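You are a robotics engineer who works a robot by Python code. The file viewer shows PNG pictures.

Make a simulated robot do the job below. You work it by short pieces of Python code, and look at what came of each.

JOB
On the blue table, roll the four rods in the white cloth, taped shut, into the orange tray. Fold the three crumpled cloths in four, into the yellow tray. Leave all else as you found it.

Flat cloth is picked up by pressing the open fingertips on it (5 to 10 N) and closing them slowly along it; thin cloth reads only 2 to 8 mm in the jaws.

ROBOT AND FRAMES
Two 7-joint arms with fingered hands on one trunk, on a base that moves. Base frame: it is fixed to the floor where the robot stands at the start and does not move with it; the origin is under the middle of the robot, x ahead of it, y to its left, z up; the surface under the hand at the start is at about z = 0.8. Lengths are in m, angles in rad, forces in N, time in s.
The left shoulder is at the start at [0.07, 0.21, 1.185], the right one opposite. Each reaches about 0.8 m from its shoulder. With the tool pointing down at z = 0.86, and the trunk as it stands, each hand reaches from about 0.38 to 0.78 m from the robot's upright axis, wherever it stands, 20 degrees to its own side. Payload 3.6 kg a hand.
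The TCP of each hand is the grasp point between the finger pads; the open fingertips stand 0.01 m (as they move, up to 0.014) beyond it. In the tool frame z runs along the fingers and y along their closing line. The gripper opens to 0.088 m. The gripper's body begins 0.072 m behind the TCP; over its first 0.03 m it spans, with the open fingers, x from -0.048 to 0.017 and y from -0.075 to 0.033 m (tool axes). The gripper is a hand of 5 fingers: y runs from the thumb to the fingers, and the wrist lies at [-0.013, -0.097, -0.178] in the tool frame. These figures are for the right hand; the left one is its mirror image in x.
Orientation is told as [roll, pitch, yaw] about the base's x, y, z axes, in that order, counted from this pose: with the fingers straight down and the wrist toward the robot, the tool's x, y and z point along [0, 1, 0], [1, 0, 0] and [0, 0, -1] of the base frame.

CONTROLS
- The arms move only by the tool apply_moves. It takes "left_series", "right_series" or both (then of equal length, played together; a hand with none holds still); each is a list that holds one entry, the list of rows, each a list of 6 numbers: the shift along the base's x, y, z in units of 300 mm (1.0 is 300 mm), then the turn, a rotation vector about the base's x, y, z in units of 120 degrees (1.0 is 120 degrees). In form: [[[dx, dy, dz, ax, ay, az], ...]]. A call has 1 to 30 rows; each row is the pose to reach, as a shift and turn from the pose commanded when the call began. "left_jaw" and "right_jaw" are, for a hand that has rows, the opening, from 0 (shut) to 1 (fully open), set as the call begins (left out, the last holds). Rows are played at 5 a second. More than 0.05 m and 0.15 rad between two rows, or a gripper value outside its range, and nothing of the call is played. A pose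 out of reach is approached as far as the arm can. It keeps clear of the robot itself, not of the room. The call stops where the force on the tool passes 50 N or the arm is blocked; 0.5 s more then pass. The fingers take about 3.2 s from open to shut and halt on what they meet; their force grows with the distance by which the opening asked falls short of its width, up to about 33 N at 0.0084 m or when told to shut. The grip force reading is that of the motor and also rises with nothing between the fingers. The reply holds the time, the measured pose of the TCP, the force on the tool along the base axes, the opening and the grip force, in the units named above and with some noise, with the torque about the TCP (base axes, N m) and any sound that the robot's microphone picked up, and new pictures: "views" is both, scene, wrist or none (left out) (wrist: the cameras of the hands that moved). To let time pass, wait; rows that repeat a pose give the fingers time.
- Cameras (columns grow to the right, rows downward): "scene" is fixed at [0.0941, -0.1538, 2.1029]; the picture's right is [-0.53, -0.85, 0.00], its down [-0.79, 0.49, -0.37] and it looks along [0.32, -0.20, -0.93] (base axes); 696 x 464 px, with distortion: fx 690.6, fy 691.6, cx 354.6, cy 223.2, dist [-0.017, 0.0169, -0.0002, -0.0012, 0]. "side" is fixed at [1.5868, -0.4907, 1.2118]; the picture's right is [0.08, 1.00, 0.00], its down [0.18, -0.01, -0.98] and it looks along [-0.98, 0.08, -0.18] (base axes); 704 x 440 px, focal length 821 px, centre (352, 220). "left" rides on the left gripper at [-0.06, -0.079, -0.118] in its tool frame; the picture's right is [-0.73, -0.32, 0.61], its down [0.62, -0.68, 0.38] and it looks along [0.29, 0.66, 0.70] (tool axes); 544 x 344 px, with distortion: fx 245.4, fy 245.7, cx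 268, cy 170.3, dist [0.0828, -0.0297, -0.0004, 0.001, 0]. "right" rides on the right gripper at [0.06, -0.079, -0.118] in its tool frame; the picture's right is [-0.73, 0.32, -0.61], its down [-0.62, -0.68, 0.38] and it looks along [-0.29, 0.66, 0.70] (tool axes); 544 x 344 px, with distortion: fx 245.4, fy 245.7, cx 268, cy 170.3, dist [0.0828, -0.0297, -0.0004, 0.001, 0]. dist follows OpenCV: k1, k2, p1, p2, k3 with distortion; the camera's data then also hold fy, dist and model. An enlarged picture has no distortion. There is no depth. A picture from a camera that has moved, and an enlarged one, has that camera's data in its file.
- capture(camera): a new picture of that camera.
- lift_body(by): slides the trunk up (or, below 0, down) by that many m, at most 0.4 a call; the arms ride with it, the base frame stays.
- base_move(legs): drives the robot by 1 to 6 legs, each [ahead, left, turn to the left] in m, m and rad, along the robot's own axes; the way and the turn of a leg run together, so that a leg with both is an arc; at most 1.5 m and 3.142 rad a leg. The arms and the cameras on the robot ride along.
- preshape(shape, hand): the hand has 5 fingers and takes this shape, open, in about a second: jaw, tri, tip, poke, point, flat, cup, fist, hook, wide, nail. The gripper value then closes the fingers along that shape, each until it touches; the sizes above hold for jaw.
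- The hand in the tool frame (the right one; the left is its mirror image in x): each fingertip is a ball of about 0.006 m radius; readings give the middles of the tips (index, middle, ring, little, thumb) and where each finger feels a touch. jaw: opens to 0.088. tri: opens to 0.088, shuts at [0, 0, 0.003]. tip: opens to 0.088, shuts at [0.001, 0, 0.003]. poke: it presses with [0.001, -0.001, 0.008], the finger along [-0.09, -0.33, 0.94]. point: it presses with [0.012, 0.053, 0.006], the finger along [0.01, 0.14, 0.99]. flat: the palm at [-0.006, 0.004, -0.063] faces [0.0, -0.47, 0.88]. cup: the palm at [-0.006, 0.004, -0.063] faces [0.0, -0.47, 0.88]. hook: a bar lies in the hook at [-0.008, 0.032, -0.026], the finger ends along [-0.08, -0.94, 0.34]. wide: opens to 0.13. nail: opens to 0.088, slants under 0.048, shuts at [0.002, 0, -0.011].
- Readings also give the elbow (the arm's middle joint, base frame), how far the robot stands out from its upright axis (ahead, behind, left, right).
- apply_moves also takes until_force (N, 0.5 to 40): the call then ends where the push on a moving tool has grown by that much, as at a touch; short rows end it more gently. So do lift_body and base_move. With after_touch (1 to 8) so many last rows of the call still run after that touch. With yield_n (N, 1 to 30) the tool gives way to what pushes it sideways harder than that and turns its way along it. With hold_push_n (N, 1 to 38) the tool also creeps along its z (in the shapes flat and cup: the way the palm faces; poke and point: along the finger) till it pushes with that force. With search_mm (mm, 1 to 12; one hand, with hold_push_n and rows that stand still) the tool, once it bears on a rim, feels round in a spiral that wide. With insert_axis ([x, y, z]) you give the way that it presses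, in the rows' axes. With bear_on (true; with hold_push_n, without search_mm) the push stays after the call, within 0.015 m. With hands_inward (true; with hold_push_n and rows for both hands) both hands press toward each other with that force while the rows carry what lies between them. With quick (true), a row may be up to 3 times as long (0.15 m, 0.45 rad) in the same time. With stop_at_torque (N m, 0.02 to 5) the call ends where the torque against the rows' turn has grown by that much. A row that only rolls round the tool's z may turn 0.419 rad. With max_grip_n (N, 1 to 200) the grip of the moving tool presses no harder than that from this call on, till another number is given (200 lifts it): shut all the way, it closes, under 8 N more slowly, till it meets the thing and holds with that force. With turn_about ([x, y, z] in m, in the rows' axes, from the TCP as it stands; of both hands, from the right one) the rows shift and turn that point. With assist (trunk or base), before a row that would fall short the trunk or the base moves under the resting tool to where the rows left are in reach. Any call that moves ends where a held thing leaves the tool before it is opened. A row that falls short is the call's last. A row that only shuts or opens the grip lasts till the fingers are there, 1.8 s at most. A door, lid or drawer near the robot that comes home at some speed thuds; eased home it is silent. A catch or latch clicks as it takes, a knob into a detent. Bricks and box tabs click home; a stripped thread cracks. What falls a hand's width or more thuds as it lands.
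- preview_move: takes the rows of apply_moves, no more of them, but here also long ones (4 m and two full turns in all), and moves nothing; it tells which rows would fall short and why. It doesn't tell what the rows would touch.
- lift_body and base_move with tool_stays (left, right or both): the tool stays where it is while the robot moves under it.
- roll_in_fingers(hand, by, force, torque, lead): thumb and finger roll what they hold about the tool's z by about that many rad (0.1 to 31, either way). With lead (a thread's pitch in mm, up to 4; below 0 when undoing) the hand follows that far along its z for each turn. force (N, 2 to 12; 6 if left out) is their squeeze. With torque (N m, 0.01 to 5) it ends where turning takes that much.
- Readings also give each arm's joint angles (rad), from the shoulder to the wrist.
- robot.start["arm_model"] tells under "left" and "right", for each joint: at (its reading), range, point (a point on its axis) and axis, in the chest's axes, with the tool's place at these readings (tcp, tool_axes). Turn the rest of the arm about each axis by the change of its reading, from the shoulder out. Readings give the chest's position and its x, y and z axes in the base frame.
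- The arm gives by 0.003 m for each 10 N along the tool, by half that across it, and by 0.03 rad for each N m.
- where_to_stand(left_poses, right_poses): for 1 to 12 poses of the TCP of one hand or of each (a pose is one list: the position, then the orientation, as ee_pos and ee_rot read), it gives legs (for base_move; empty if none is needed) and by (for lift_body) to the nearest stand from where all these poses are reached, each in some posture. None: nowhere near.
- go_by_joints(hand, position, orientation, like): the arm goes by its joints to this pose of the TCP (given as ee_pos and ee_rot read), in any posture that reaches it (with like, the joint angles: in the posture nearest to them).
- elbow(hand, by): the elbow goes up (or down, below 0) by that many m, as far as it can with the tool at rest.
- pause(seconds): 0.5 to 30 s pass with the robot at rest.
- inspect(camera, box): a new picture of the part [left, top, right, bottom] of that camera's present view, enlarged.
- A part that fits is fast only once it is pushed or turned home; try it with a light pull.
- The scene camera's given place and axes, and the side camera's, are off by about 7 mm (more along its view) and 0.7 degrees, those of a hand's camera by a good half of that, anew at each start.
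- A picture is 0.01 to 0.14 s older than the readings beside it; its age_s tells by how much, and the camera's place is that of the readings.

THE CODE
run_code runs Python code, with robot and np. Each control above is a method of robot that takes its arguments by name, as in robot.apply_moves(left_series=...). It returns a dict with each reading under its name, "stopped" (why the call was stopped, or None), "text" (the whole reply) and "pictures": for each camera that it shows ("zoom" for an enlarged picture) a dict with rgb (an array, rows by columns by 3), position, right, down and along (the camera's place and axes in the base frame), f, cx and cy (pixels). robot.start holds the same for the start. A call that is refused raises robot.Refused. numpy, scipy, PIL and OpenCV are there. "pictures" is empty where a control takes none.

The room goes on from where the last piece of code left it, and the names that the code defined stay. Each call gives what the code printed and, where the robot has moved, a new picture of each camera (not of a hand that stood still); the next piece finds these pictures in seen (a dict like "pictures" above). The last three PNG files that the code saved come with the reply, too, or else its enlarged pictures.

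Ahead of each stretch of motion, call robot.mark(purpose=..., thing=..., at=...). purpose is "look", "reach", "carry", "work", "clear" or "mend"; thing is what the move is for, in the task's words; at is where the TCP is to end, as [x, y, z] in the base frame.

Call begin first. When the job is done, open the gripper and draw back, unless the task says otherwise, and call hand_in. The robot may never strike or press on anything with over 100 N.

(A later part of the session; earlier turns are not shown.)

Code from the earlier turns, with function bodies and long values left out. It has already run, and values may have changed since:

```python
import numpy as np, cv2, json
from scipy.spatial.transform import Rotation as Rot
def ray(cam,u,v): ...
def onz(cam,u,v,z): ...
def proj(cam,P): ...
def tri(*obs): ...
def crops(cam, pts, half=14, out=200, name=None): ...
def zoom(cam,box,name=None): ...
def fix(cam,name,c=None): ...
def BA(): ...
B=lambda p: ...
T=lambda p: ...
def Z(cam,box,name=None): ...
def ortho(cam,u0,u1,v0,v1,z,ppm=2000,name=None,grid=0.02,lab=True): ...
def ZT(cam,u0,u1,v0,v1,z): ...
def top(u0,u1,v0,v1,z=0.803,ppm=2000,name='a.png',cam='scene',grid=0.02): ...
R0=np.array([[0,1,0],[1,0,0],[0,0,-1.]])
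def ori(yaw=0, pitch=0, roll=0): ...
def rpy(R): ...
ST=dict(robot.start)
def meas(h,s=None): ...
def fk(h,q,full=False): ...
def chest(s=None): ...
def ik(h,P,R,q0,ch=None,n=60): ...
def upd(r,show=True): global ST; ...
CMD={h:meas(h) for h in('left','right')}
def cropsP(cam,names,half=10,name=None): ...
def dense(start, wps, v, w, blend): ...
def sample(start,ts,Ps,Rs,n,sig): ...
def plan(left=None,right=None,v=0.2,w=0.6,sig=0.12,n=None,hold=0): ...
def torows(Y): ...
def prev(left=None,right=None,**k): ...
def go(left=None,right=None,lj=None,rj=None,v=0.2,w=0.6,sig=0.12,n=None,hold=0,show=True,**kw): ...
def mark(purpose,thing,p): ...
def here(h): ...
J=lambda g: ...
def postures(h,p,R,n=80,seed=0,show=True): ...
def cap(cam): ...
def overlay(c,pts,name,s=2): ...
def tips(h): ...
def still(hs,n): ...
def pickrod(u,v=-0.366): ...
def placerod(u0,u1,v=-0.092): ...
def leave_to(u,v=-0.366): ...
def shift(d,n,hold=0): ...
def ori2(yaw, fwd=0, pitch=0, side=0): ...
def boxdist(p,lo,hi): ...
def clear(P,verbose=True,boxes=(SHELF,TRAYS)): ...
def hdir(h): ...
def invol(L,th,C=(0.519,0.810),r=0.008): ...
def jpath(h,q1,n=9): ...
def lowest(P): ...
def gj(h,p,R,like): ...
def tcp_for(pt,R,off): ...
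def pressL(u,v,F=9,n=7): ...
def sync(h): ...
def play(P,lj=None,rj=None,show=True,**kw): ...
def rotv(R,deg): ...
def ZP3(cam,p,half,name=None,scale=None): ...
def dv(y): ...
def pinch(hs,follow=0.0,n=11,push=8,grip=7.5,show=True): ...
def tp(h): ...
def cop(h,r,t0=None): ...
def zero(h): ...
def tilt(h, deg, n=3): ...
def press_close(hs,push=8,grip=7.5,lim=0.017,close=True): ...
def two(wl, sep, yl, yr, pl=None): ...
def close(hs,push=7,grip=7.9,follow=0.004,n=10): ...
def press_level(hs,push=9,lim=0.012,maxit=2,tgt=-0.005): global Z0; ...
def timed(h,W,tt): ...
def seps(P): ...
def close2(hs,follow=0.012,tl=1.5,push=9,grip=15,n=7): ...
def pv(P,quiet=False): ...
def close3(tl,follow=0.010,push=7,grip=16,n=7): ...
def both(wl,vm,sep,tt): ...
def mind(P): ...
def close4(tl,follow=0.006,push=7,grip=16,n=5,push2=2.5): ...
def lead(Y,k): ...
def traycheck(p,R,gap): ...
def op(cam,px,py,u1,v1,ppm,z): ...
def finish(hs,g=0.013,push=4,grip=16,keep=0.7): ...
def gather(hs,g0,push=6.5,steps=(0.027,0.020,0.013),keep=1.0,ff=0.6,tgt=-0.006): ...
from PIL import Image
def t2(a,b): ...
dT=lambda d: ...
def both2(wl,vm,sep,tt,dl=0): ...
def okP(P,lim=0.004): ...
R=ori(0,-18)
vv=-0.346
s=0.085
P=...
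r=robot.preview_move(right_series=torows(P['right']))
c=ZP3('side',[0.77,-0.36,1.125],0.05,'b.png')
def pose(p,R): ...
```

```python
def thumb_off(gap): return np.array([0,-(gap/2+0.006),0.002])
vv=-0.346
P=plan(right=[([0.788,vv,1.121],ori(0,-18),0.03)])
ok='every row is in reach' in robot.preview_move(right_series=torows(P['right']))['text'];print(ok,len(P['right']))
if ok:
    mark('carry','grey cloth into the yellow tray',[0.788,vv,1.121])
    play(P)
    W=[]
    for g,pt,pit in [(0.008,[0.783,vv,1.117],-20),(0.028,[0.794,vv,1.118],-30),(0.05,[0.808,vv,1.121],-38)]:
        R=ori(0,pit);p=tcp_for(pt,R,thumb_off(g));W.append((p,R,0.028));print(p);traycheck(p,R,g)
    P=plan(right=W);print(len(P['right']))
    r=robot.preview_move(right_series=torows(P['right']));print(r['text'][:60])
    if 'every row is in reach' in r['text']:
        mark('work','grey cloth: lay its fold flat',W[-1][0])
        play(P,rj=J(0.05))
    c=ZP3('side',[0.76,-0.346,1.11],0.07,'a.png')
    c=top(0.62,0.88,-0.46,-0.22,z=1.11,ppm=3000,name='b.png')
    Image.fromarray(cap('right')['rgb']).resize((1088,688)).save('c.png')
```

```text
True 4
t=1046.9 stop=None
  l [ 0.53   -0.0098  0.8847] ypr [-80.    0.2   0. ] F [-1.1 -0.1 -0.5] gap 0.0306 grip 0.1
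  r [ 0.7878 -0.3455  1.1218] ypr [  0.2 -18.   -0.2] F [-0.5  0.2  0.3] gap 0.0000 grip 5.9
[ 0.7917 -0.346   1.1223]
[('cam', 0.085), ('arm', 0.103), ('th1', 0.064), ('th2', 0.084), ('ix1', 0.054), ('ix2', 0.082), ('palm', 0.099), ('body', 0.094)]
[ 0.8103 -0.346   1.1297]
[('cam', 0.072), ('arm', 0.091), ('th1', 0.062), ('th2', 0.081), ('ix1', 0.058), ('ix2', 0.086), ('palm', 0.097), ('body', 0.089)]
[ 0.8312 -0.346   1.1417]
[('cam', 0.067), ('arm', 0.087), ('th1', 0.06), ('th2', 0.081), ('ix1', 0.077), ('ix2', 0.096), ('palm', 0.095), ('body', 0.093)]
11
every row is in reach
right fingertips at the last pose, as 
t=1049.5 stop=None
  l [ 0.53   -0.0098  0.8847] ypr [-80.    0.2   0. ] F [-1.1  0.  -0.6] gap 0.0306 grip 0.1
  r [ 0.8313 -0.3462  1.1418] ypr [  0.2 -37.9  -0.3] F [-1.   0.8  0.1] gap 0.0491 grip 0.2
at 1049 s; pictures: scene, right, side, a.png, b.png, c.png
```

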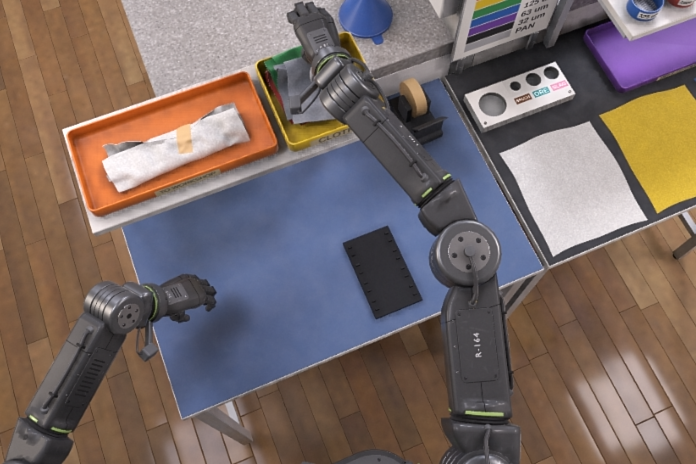

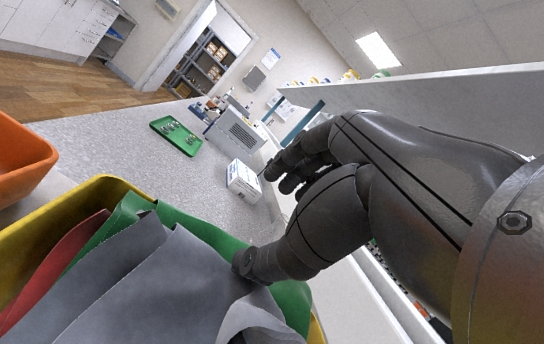

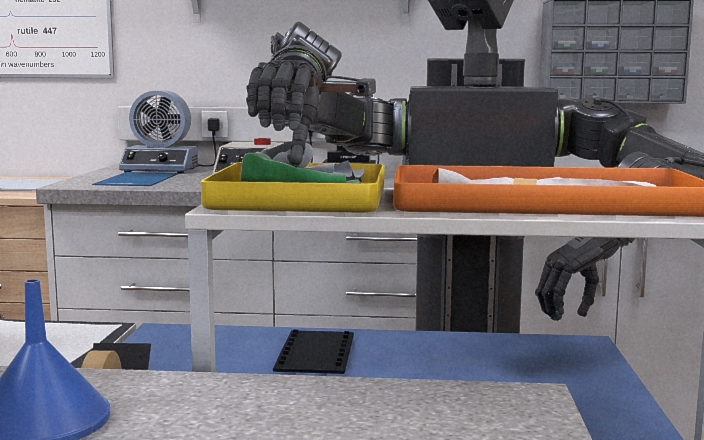

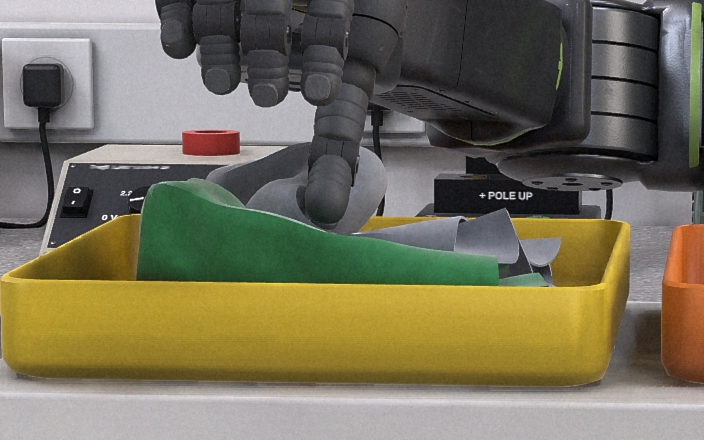

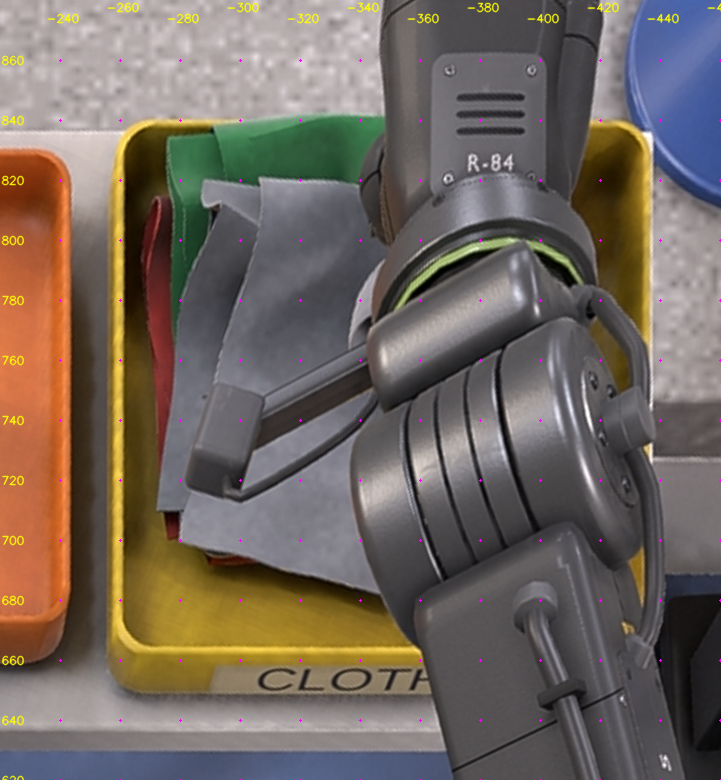

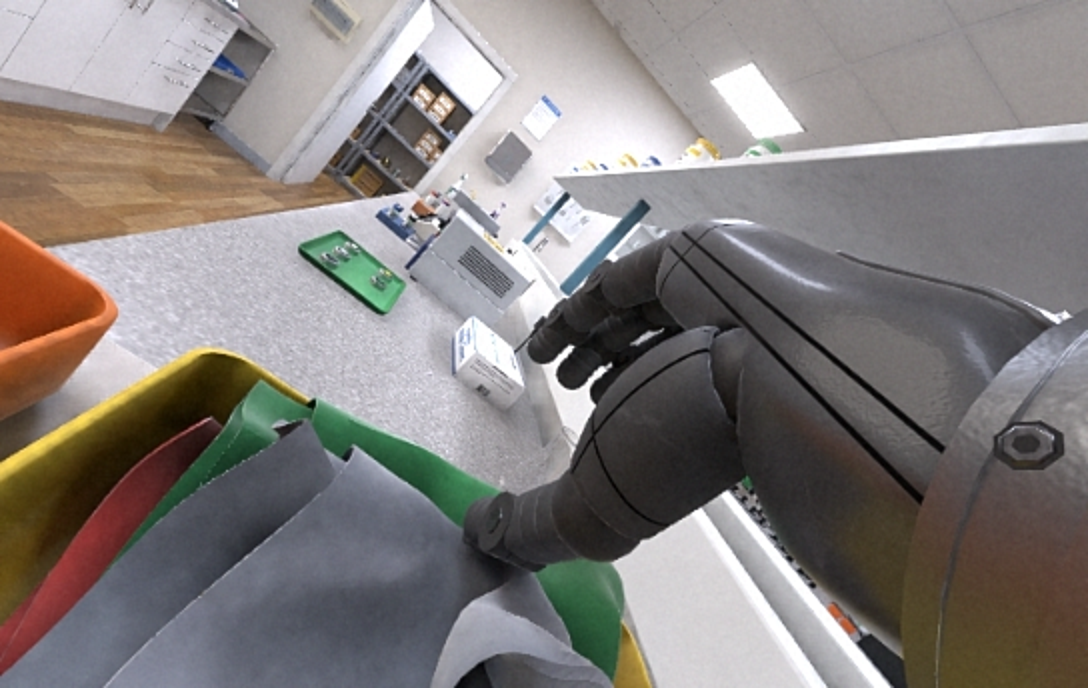

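```python
g=0.05;W=[]
for pt,yw,pit in [([0.802,-0.325,1.130],0,-36),([0.775,-0.305,1.132],-3,-30),([0.74,-0.308,1.126],-8,-24)]:
    R=ori(yw,pit);p=tcp_for(pt,R,thumb_off(g));W.append((p,R,0.07));print(p);traycheck(p,R,g)
P=plan(right=W);print(len(P['right']))
r=robot.preview_move(right_series=torows(P['right']));print(r['text'][:60])
if 'every row is in reach' in r['text']:
    mark('reach','grey cloth: its curled corner',W[-1][0])
    play(P)
c=ZP3('side',[0.76,-0.36,1.11],0.06,'a.png')
c=top(0.62,0.88,-0.46,-0.22,z=1.11,ppm=3000,name='b.png')
cr=cap('right');Image.fromarray(cr['rgb']).resize((1088,688)).save('c.png')
```

```text
[ 0.8259 -0.325   1.1498]
[('cam', 0.078), ('arm', 0.099), ('th1', 0.069), ('th2', 0.083), ('ix1', 0.085), ('ix2', 0.105), ('palm', 0.104), ('body', 0.102)]
[ 0.8008 -0.3064  1.1492]
[('cam', 0.091), ('arm', 0.109), ('th1', 0.058), ('th2', 0.076), ('ix1', 0.083), ('ix2', 0.108), ('palm', 0.1), ('body', 0.104)]
[ 0.7672 -0.3118  1.1404]
[('cam', 0.096), ('arm', 0.114), ('th1', 0.056), ('th2', 0.074), ('ix1', 0.081), ('ix2', 0.101), ('palm', 0.096), ('body', 0.099)]
9
every row is in reach
right fingertips at the last pose, as 
t=1051.8 stop=None
  l [ 0.5301 -0.0098  0.8846] ypr [-80.    0.2   0. ] F [-1.2  0.1 -0.5] gap 0.0306 grip 0.1
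  r [ 0.7667 -0.3117  1.1409] ypr [ -7.6 -24.   -0.4] F [-0.4  0.2  0.3] gap 0.0491 grip 0.1
at 1052 s; pictures: scene, right, side, a.png, b.png, c.png
```

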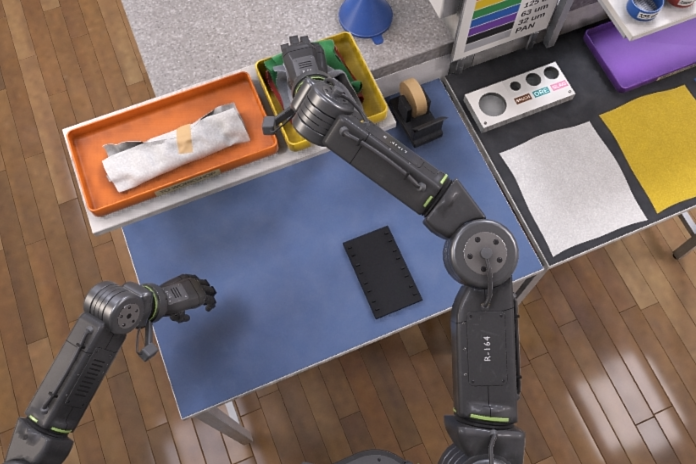

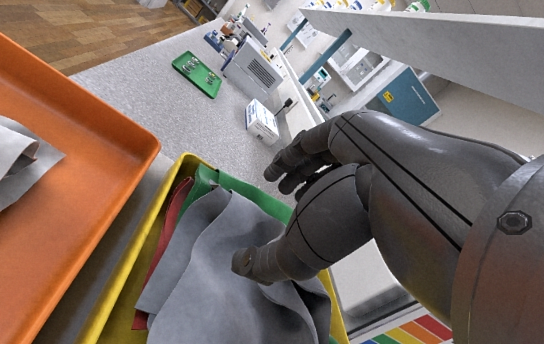

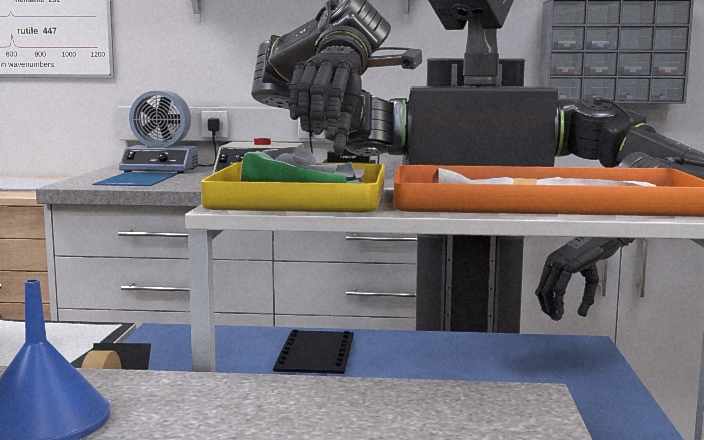

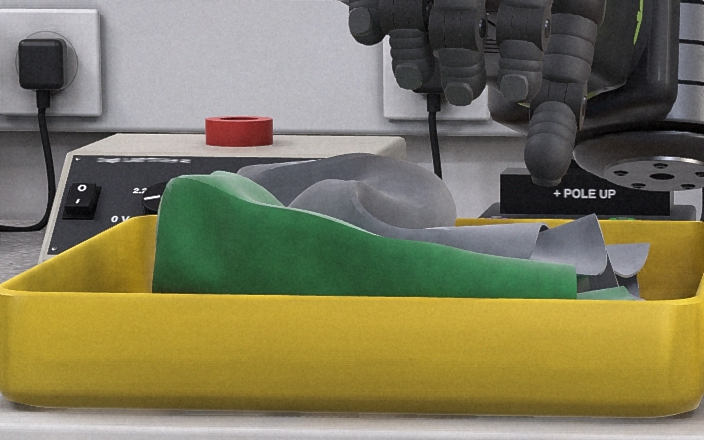

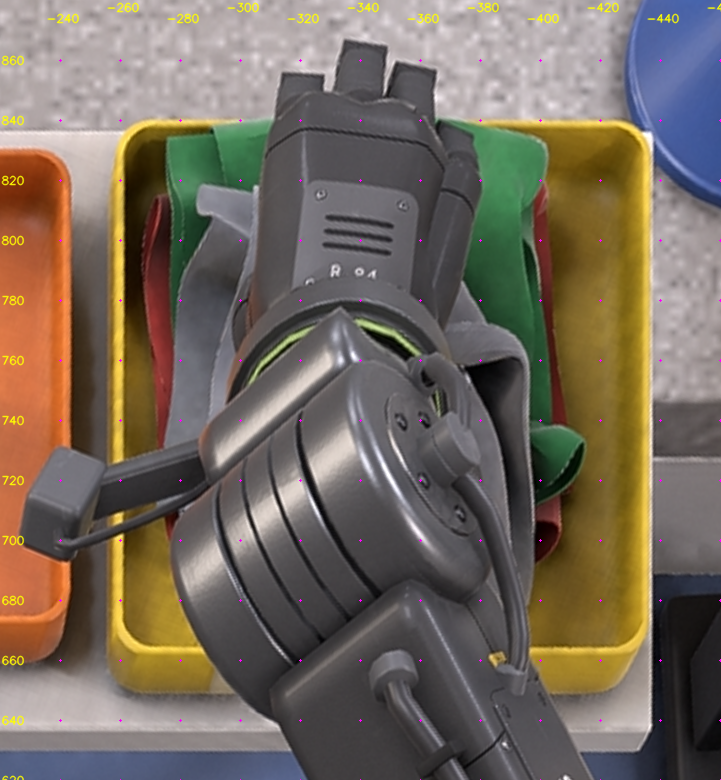

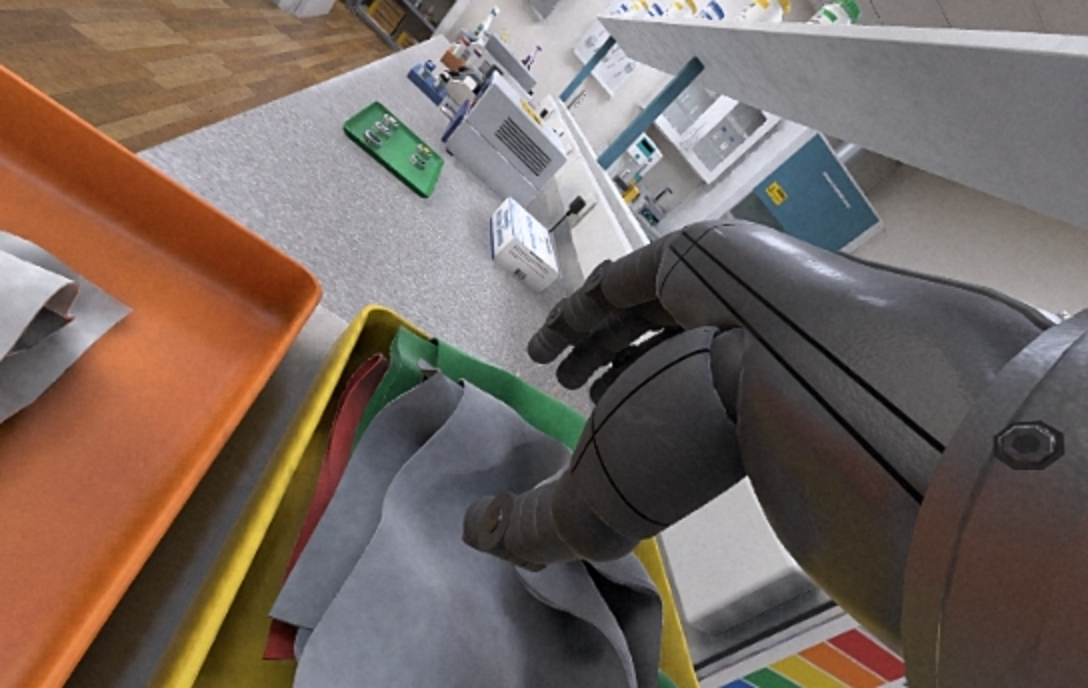

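```python
cz=Z('right',[210,240,375,344]);Image.fromarray(cz['rgb']).save('a.png')
cs=ZP3('side',[0.76,-0.365,1.115],0.035,'b.png')
c=top(0.68,0.82,-0.44,-0.33,z=1.115,ppm=5000,name='c.png',grid=0.01)
print(cz['rgb'].shape,cs['rgb'].shape)
```

```text
(346, 544, 3) (440, 704, 3)
at 1052 s; pictures: a.png, b.png, c.png
```

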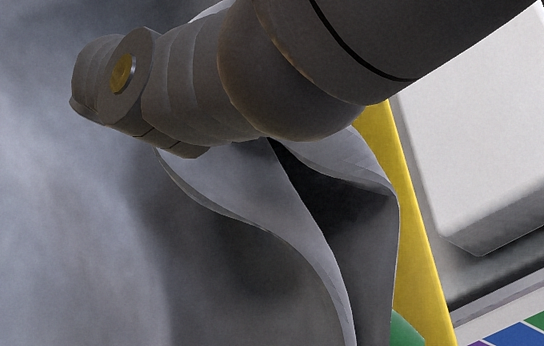

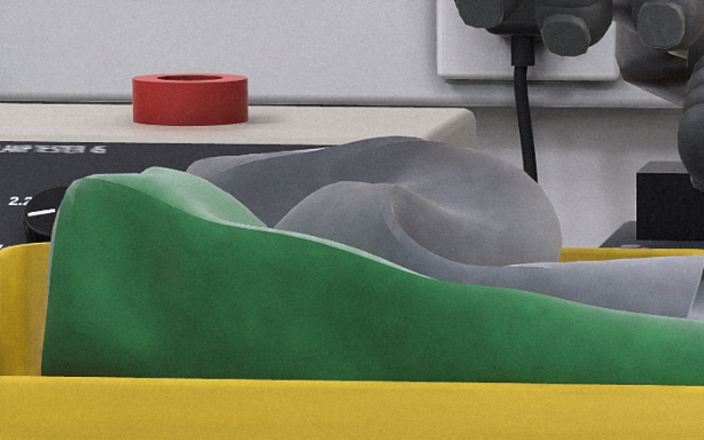

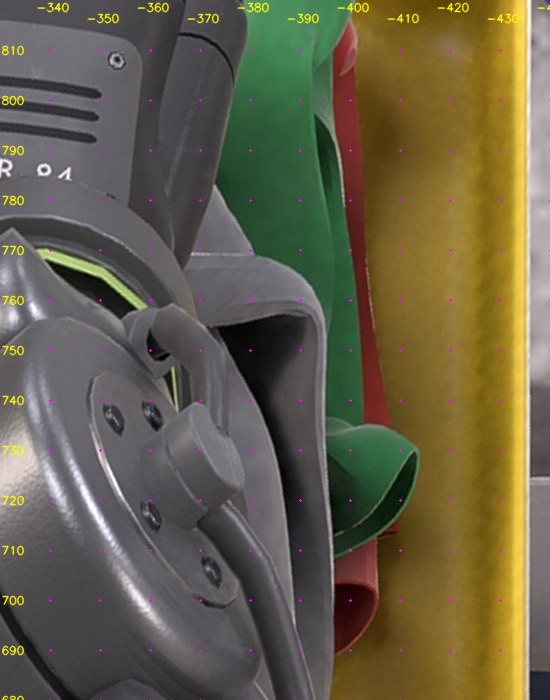

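```python
g=0.05;W=[]
for pt,yw,pit,ro in [([0.740,-0.328,1.1155],-10,-26,-6),([0.762,-0.362,1.119],-13,-30,-13),([0.787,-0.392,1.127],-14,-35,-15),([0.803,-0.410,1.135],-14,-38,-15)]:
    R=ori(yw,pit,ro);p=tcp_for(pt,R,thumb_off(g));W.append((p,R,0.05));print(p);traycheck(p,R,g)
P=plan(right=W);print(len(P['right']))
r=robot.preview_move(right_series=torows(P['right']));print(r['text'][:160])
if 'every row is in reach' in r['text']:
    mark('work','grey cloth: sweep its corner flat',W[-1][0])
    play(P)
    c=ZP3('side',[0.76,-0.36,1.11],0.06,'a.png')
    c=top(0.62,0.88,-0.46,-0.22,z=1.11,ppm=3000,name='b.png')
    cr=cap('right');Image.fromarray(cr['rgb']).resize((1088,688)).save('c.png')
```

```text
[ 0.7666 -0.3325  1.1309]
[('cam', 0.075), ('arm', 0.096), ('th1', 0.054), ('th2', 0.063), ('ix1', 0.074), ('ix2', 0.099), ('palm', 0.09), ('body', 0.086)]
[ 0.7873 -0.3674  1.1362]
[('cam', 0.064), ('arm', 0.088), ('th1', 0.062), ('th2', 0.075), ('ix1', 0.071), ('ix2', 0.097), ('palm', 0.103), ('body', 0.088)]
[ 0.8107 -0.3974  1.1464]
[('cam', 0.062), ('arm', 0.091), ('th1', 0.065), ('th2', 0.085), ('ix1', 0.079), ('ix2', 0.1), ('palm', 0.104), ('body', 0.096)]
[ 0.8257 -0.4151  1.1556]
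[('cam', 0.07), ('arm', 0.098), ('th1', 0.058), ('th2', 0.079), ('ix1', 0.089), ('ix2', 0.107), ('palm', 0.102), ('body', 0.106)]
15
every row is in reach
right fingertips at the last pose, as now bent (base frame): [[0.774, -0.55, 1.172], [0.766, -0.561, 1.175], [0.758, -0.571, 1.18], [0.748
t=1055.3 stop=None
  l [ 0.53   -0.0098  0.8847] ypr [-80.    0.2   0. ] F [-1.3  0.1 -0.5] gap 0.0306 grip 0.0
  r [ 0.8257 -0.4148  1.1562] ypr [-13.8 -38.1 -15.2] F [-0.8 -0.5  0.3] gap 0.0491 grip 0.0
at 1055 s; pictures: scene, right, side, a.png, b.png, c.png
```

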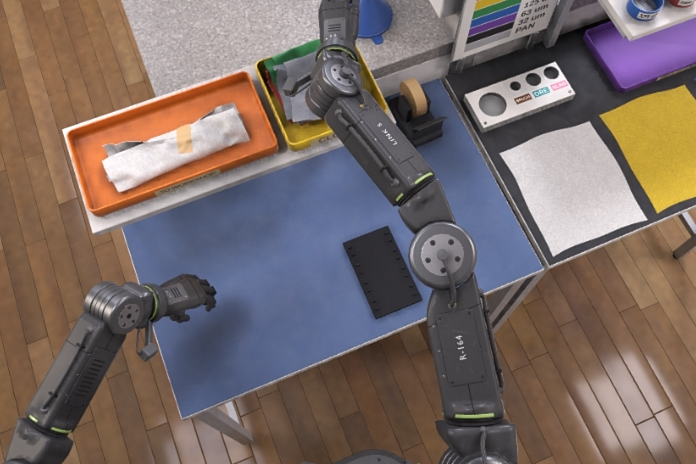

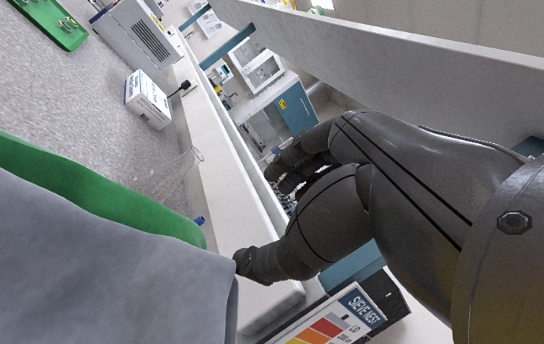

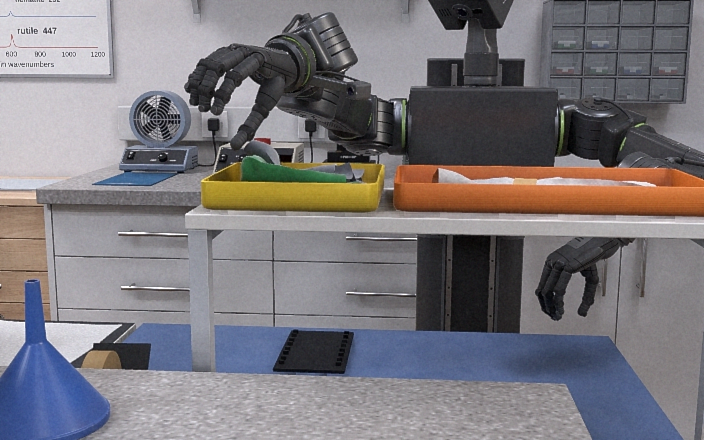

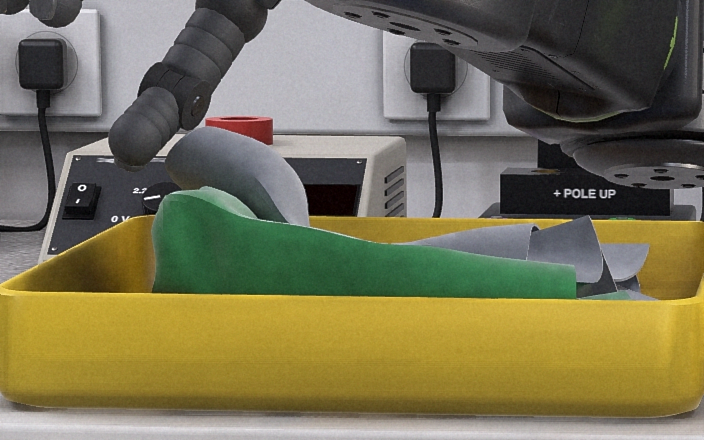

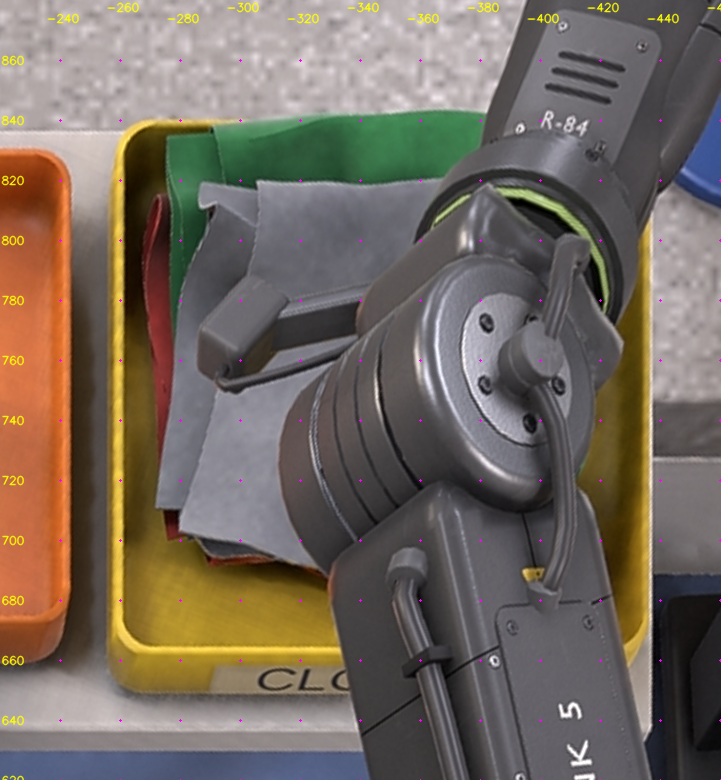

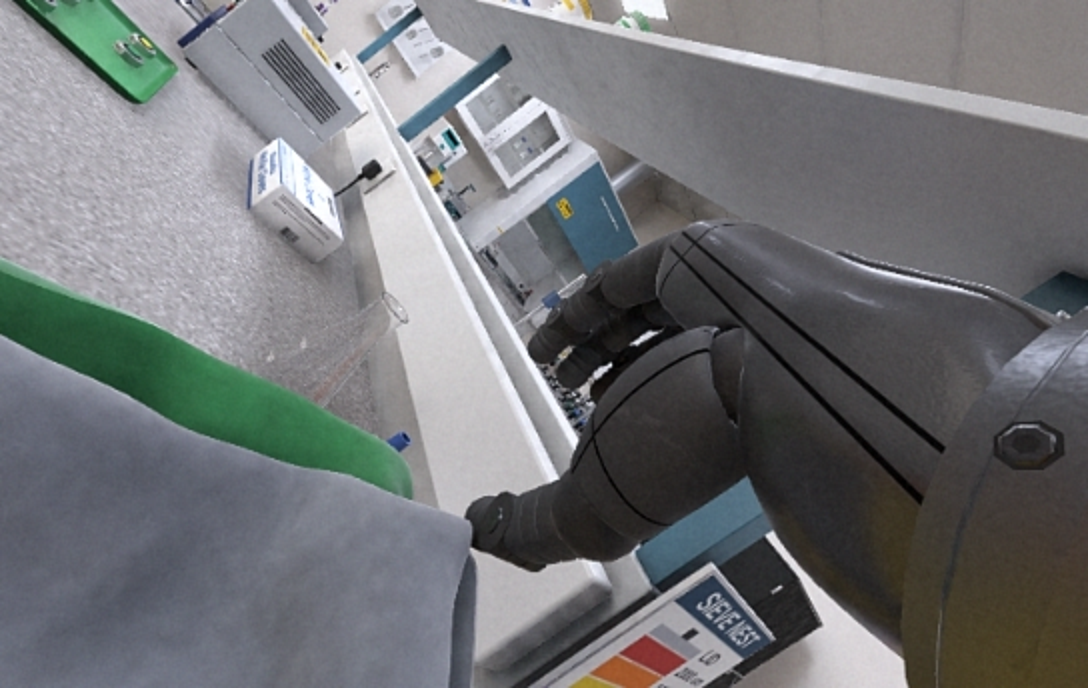

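```python
g=0.05;W=[]
for pt,yw,pit,ro in [([0.797,-0.405,1.160],-12,-35,-12),([0.76,-0.365,1.168],-8,-26,-6),([0.705,-0.335,1.155],-4,-18,0)]:
    R=ori(yw,pit,ro);p=tcp_for(pt,R,thumb_off(g));W.append((p,R,0.10));print(p);traycheck(p,R,g)
P=plan(right=W);print(len(P['right']))
r=robot.preview_move(right_series=torows(P['right']));print(r['text'][:160])
if 'every row is in reach' in r['text']:
    mark('clear','grey cloth',W[-1][0])
    play(P)
    c=ZP3('side',[0.76,-0.36,1.11],0.06,'a.png')
    c=top(0.62,0.88,-0.46,-0.22,z=1.11,ppm=3000,name='b.png')
    cr=cap('right');Image.fromarray(cr['rgb']).resize((1088,688)).save('c.png')
```

```text
[ 0.8208 -0.4096  1.1794]
[('cam', 0.103), ('arm', 0.126), ('th1', 0.082), ('th2', 0.104), ('ix1', 0.112), ('ix2', 0.132), ('palm', 0.127), ('body', 0.13)]
[ 0.7868 -0.3685  1.1834]
[('cam', 0.128), ('arm', 0.148), ('th1', 0.107), ('th2', 0.119), ('ix1', 0.116), ('ix2', 0.142), ('palm', 0.149), ('body', 0.141)]
[ 0.7338 -0.337   1.1665]
[('cam', 0.139), ('arm', 0.155), ('th1', 0.075), ('th2', 0.098), ('ix1', 0.113), ('ix2', 0.134), ('palm', 0.122), ('body', 0.133)]
9
every row is in reach
right fingertips at the last pose, as now bent (base frame): [[0.7, -0.453, 1.174], [0.697, -0.467, 1.174], [0.693, -0.48, 1.177], [0.689,
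t=1057.7 stop=None
  l [ 0.53   -0.0099  0.8847] ypr [-80.    0.2   0. ] F [-1.4 -0.3 -0.5] gap 0.0306 grip 0.1
  r [ 0.7332 -0.337   1.1672] ypr [ -3.9 -17.9  -0.4] F [0.1 0.1 0.1] gap 0.0491 grip 0.1
at 1058 s; pictures: scene, right, side, a.png, b.png, c.png
```

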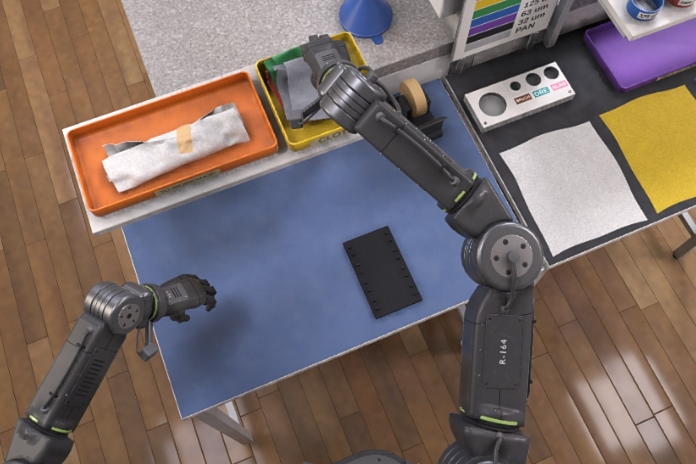

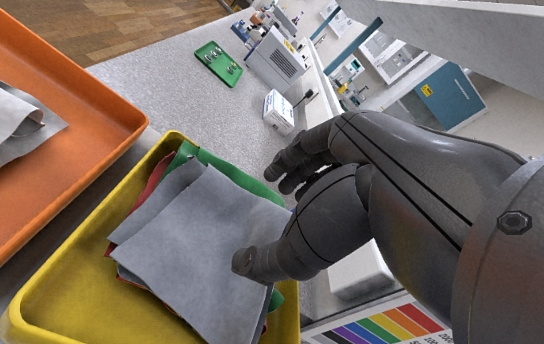

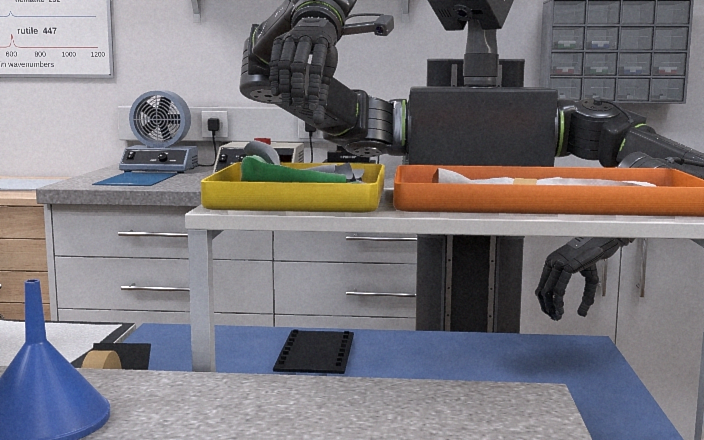

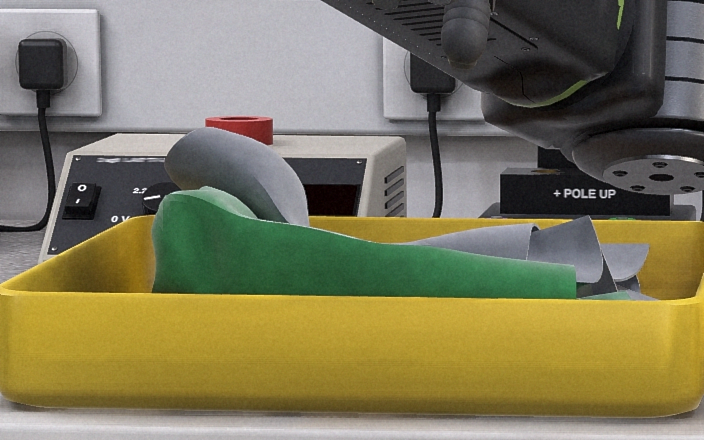

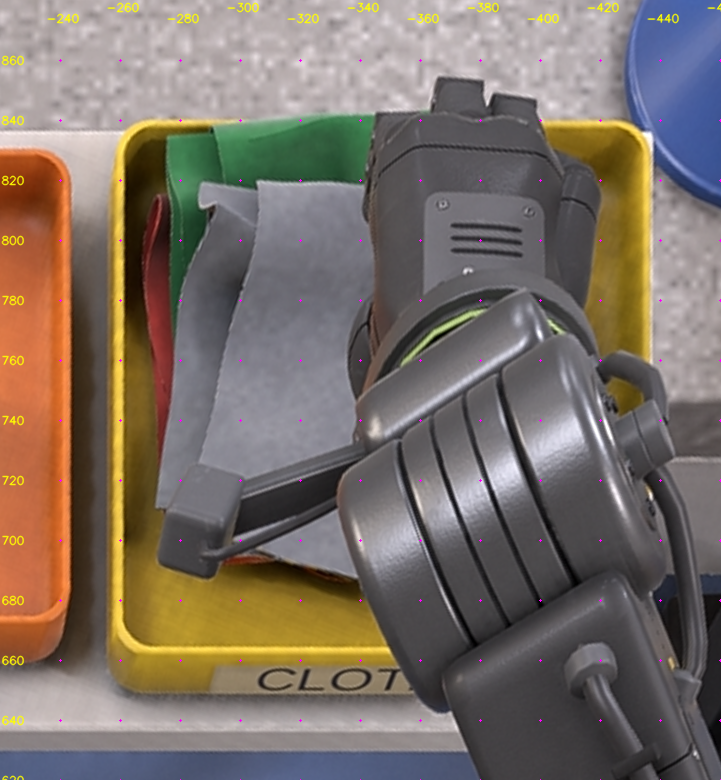

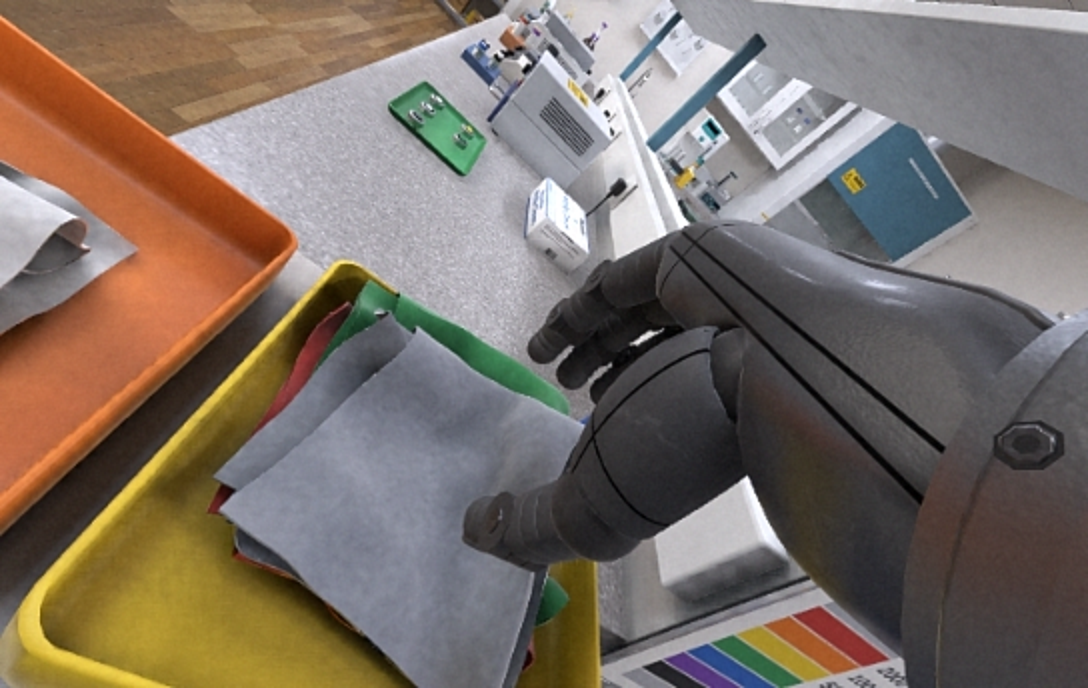

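```python
WR=[([0.66,-0.35,1.185],ori(0,-18),0.16),([0.53,-0.37,1.15],ori(8,-18),0.16)]
WL=[([0.49,0.04,0.95],ori(-60,-5),0.08)]
P=plan(left=WL,right=WR);print(len(P['right']))
print(pv(P))
r=robot.preview_move(left_series=torows(P['left']),right_series=torows(P['right']))
if 'short' not in r['text'] and 'every row is in reach' in r['text']:
    mark('clear','grey cloth',WR[-1][0])
    play(P,lj=1.0,rj=1.0)
    c=ZP3('side',[0.76,-0.35,1.11],0.06,'a.png')
    c=top(0.64,0.88,-0.46,-0.24,z=1.10,ppm=3500,name='b.png')
    cr=cap('right');Image.fromarray(cr['rgb']).resize((1088,688)).save('c.png')
else: print(r['text'])
```

```text
9
['every row is in reach'] 9
left shelf clearance (np.float64(0.084), 0, 0) ik err 0.0001 q [ 1.2   1.01 -1.07  2.02  1.54 -1.09 -0.11] elbow [0.2569 0.3567 1.0497]
right shelf clearance (np.float64(0.074), 0, 5) ik err 0.0001 q [ 2.1   1.23 -1.56  2.01  1.35 -1.2   0.72] elbow [ 0.1927 -0.5887  1.172 ]
hands apart 0.35 0
left table clearance (np.float64(0.082), 0, 5)
right table clearance (np.float64(0.356), 8, 5)
True
t=1060.0 stop=None
  l [0.49   0.0402 0.9498] ypr [-60.2  -5.   -0.2] F [ 0.  -0.1 -0.6] gap 0.0857 grip 0.1
  r [ 0.5291 -0.3694  1.1502] ypr [  8.2 -18.   -0.1] F [0.  0.5 0. ] gap 0.0831 grip 0.0
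at 1060 s; pictures: scene, right, left, side, a.png, b.png, c.png
```

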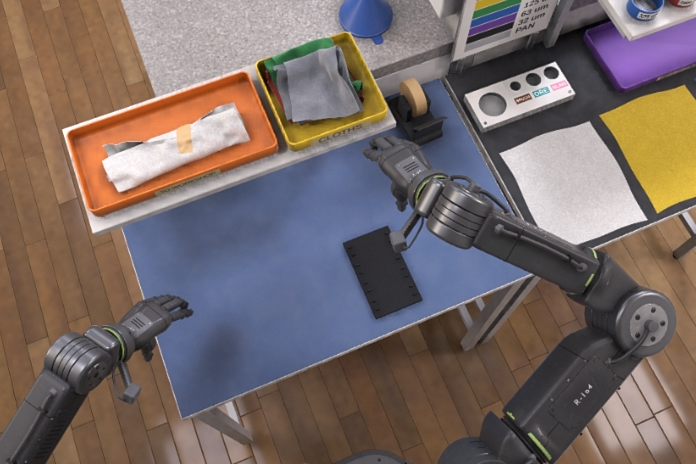

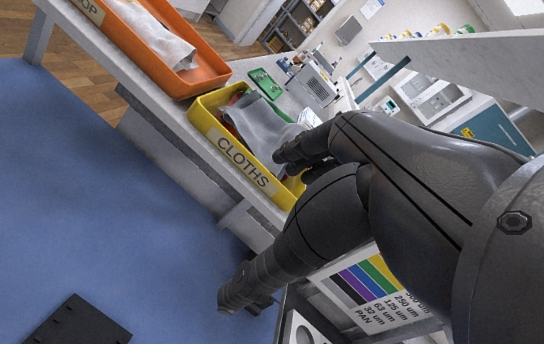

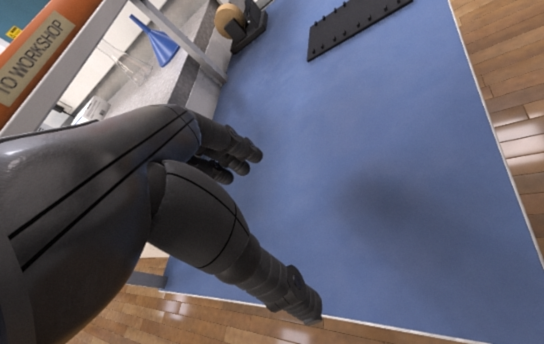

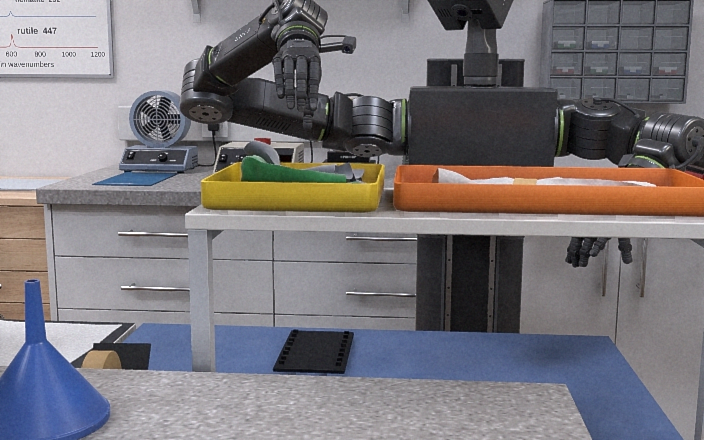

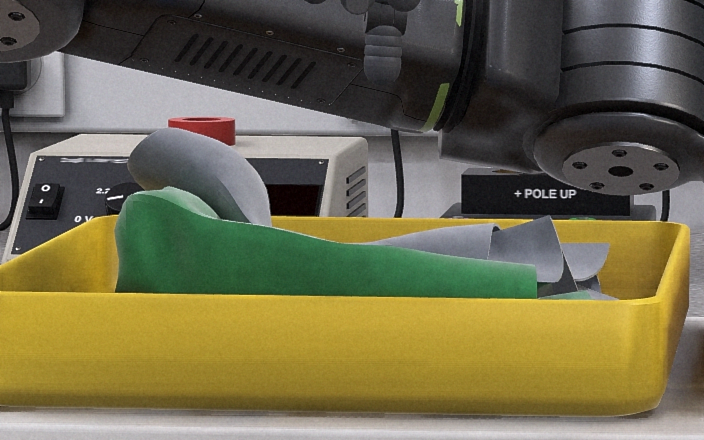

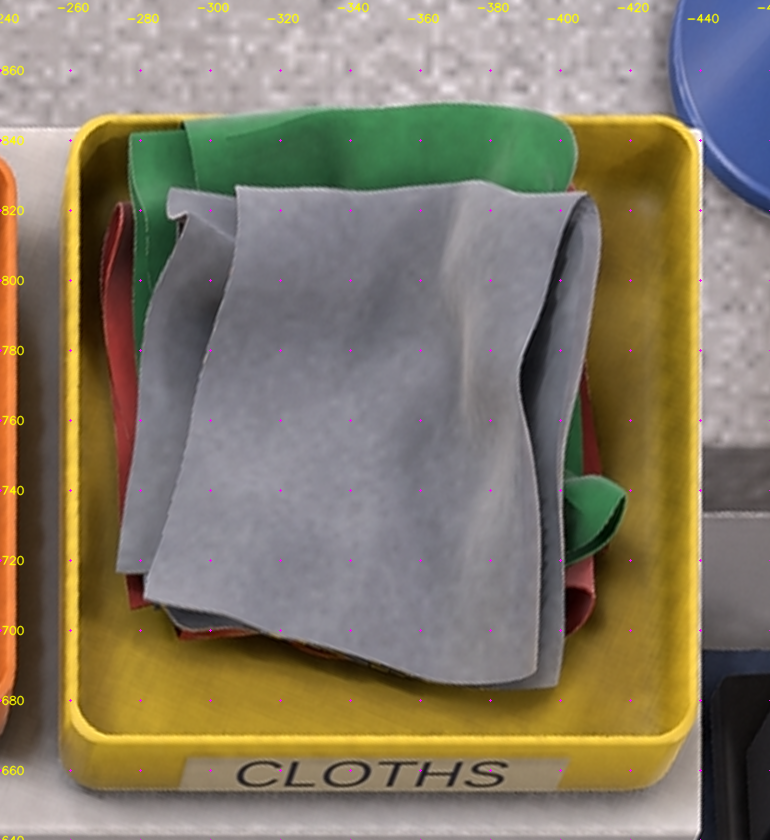

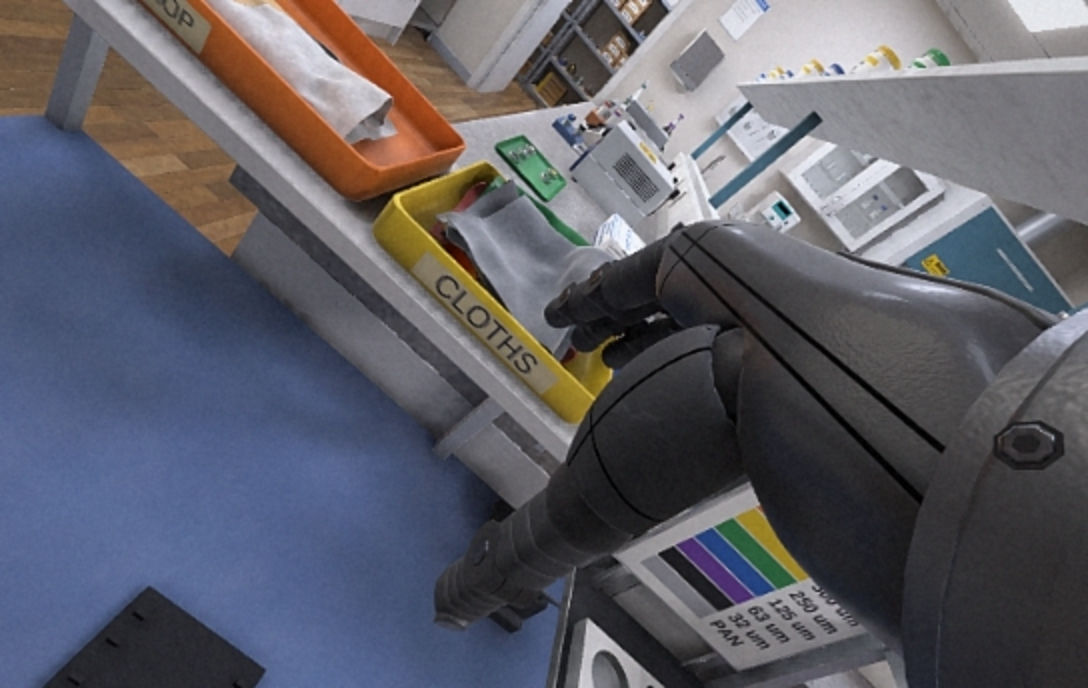

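```python
a=robot.start['pictures']['scene']['rgb'];b=cap('scene')['rgb']
Image.fromarray(np.vstack([a,b])).save('a.png')
c=top(0.64,0.88,-0.26,0.16,z=1.09,ppm=2400,name='b.png')
a2=robot.start['pictures']['side']['rgb'];b2=cap('side')['rgb']
Image.fromarray(np.vstack([a2,b2])).save('c.png')
```

```text
at 1060 s; pictures: a.png, b.png, c.png
```

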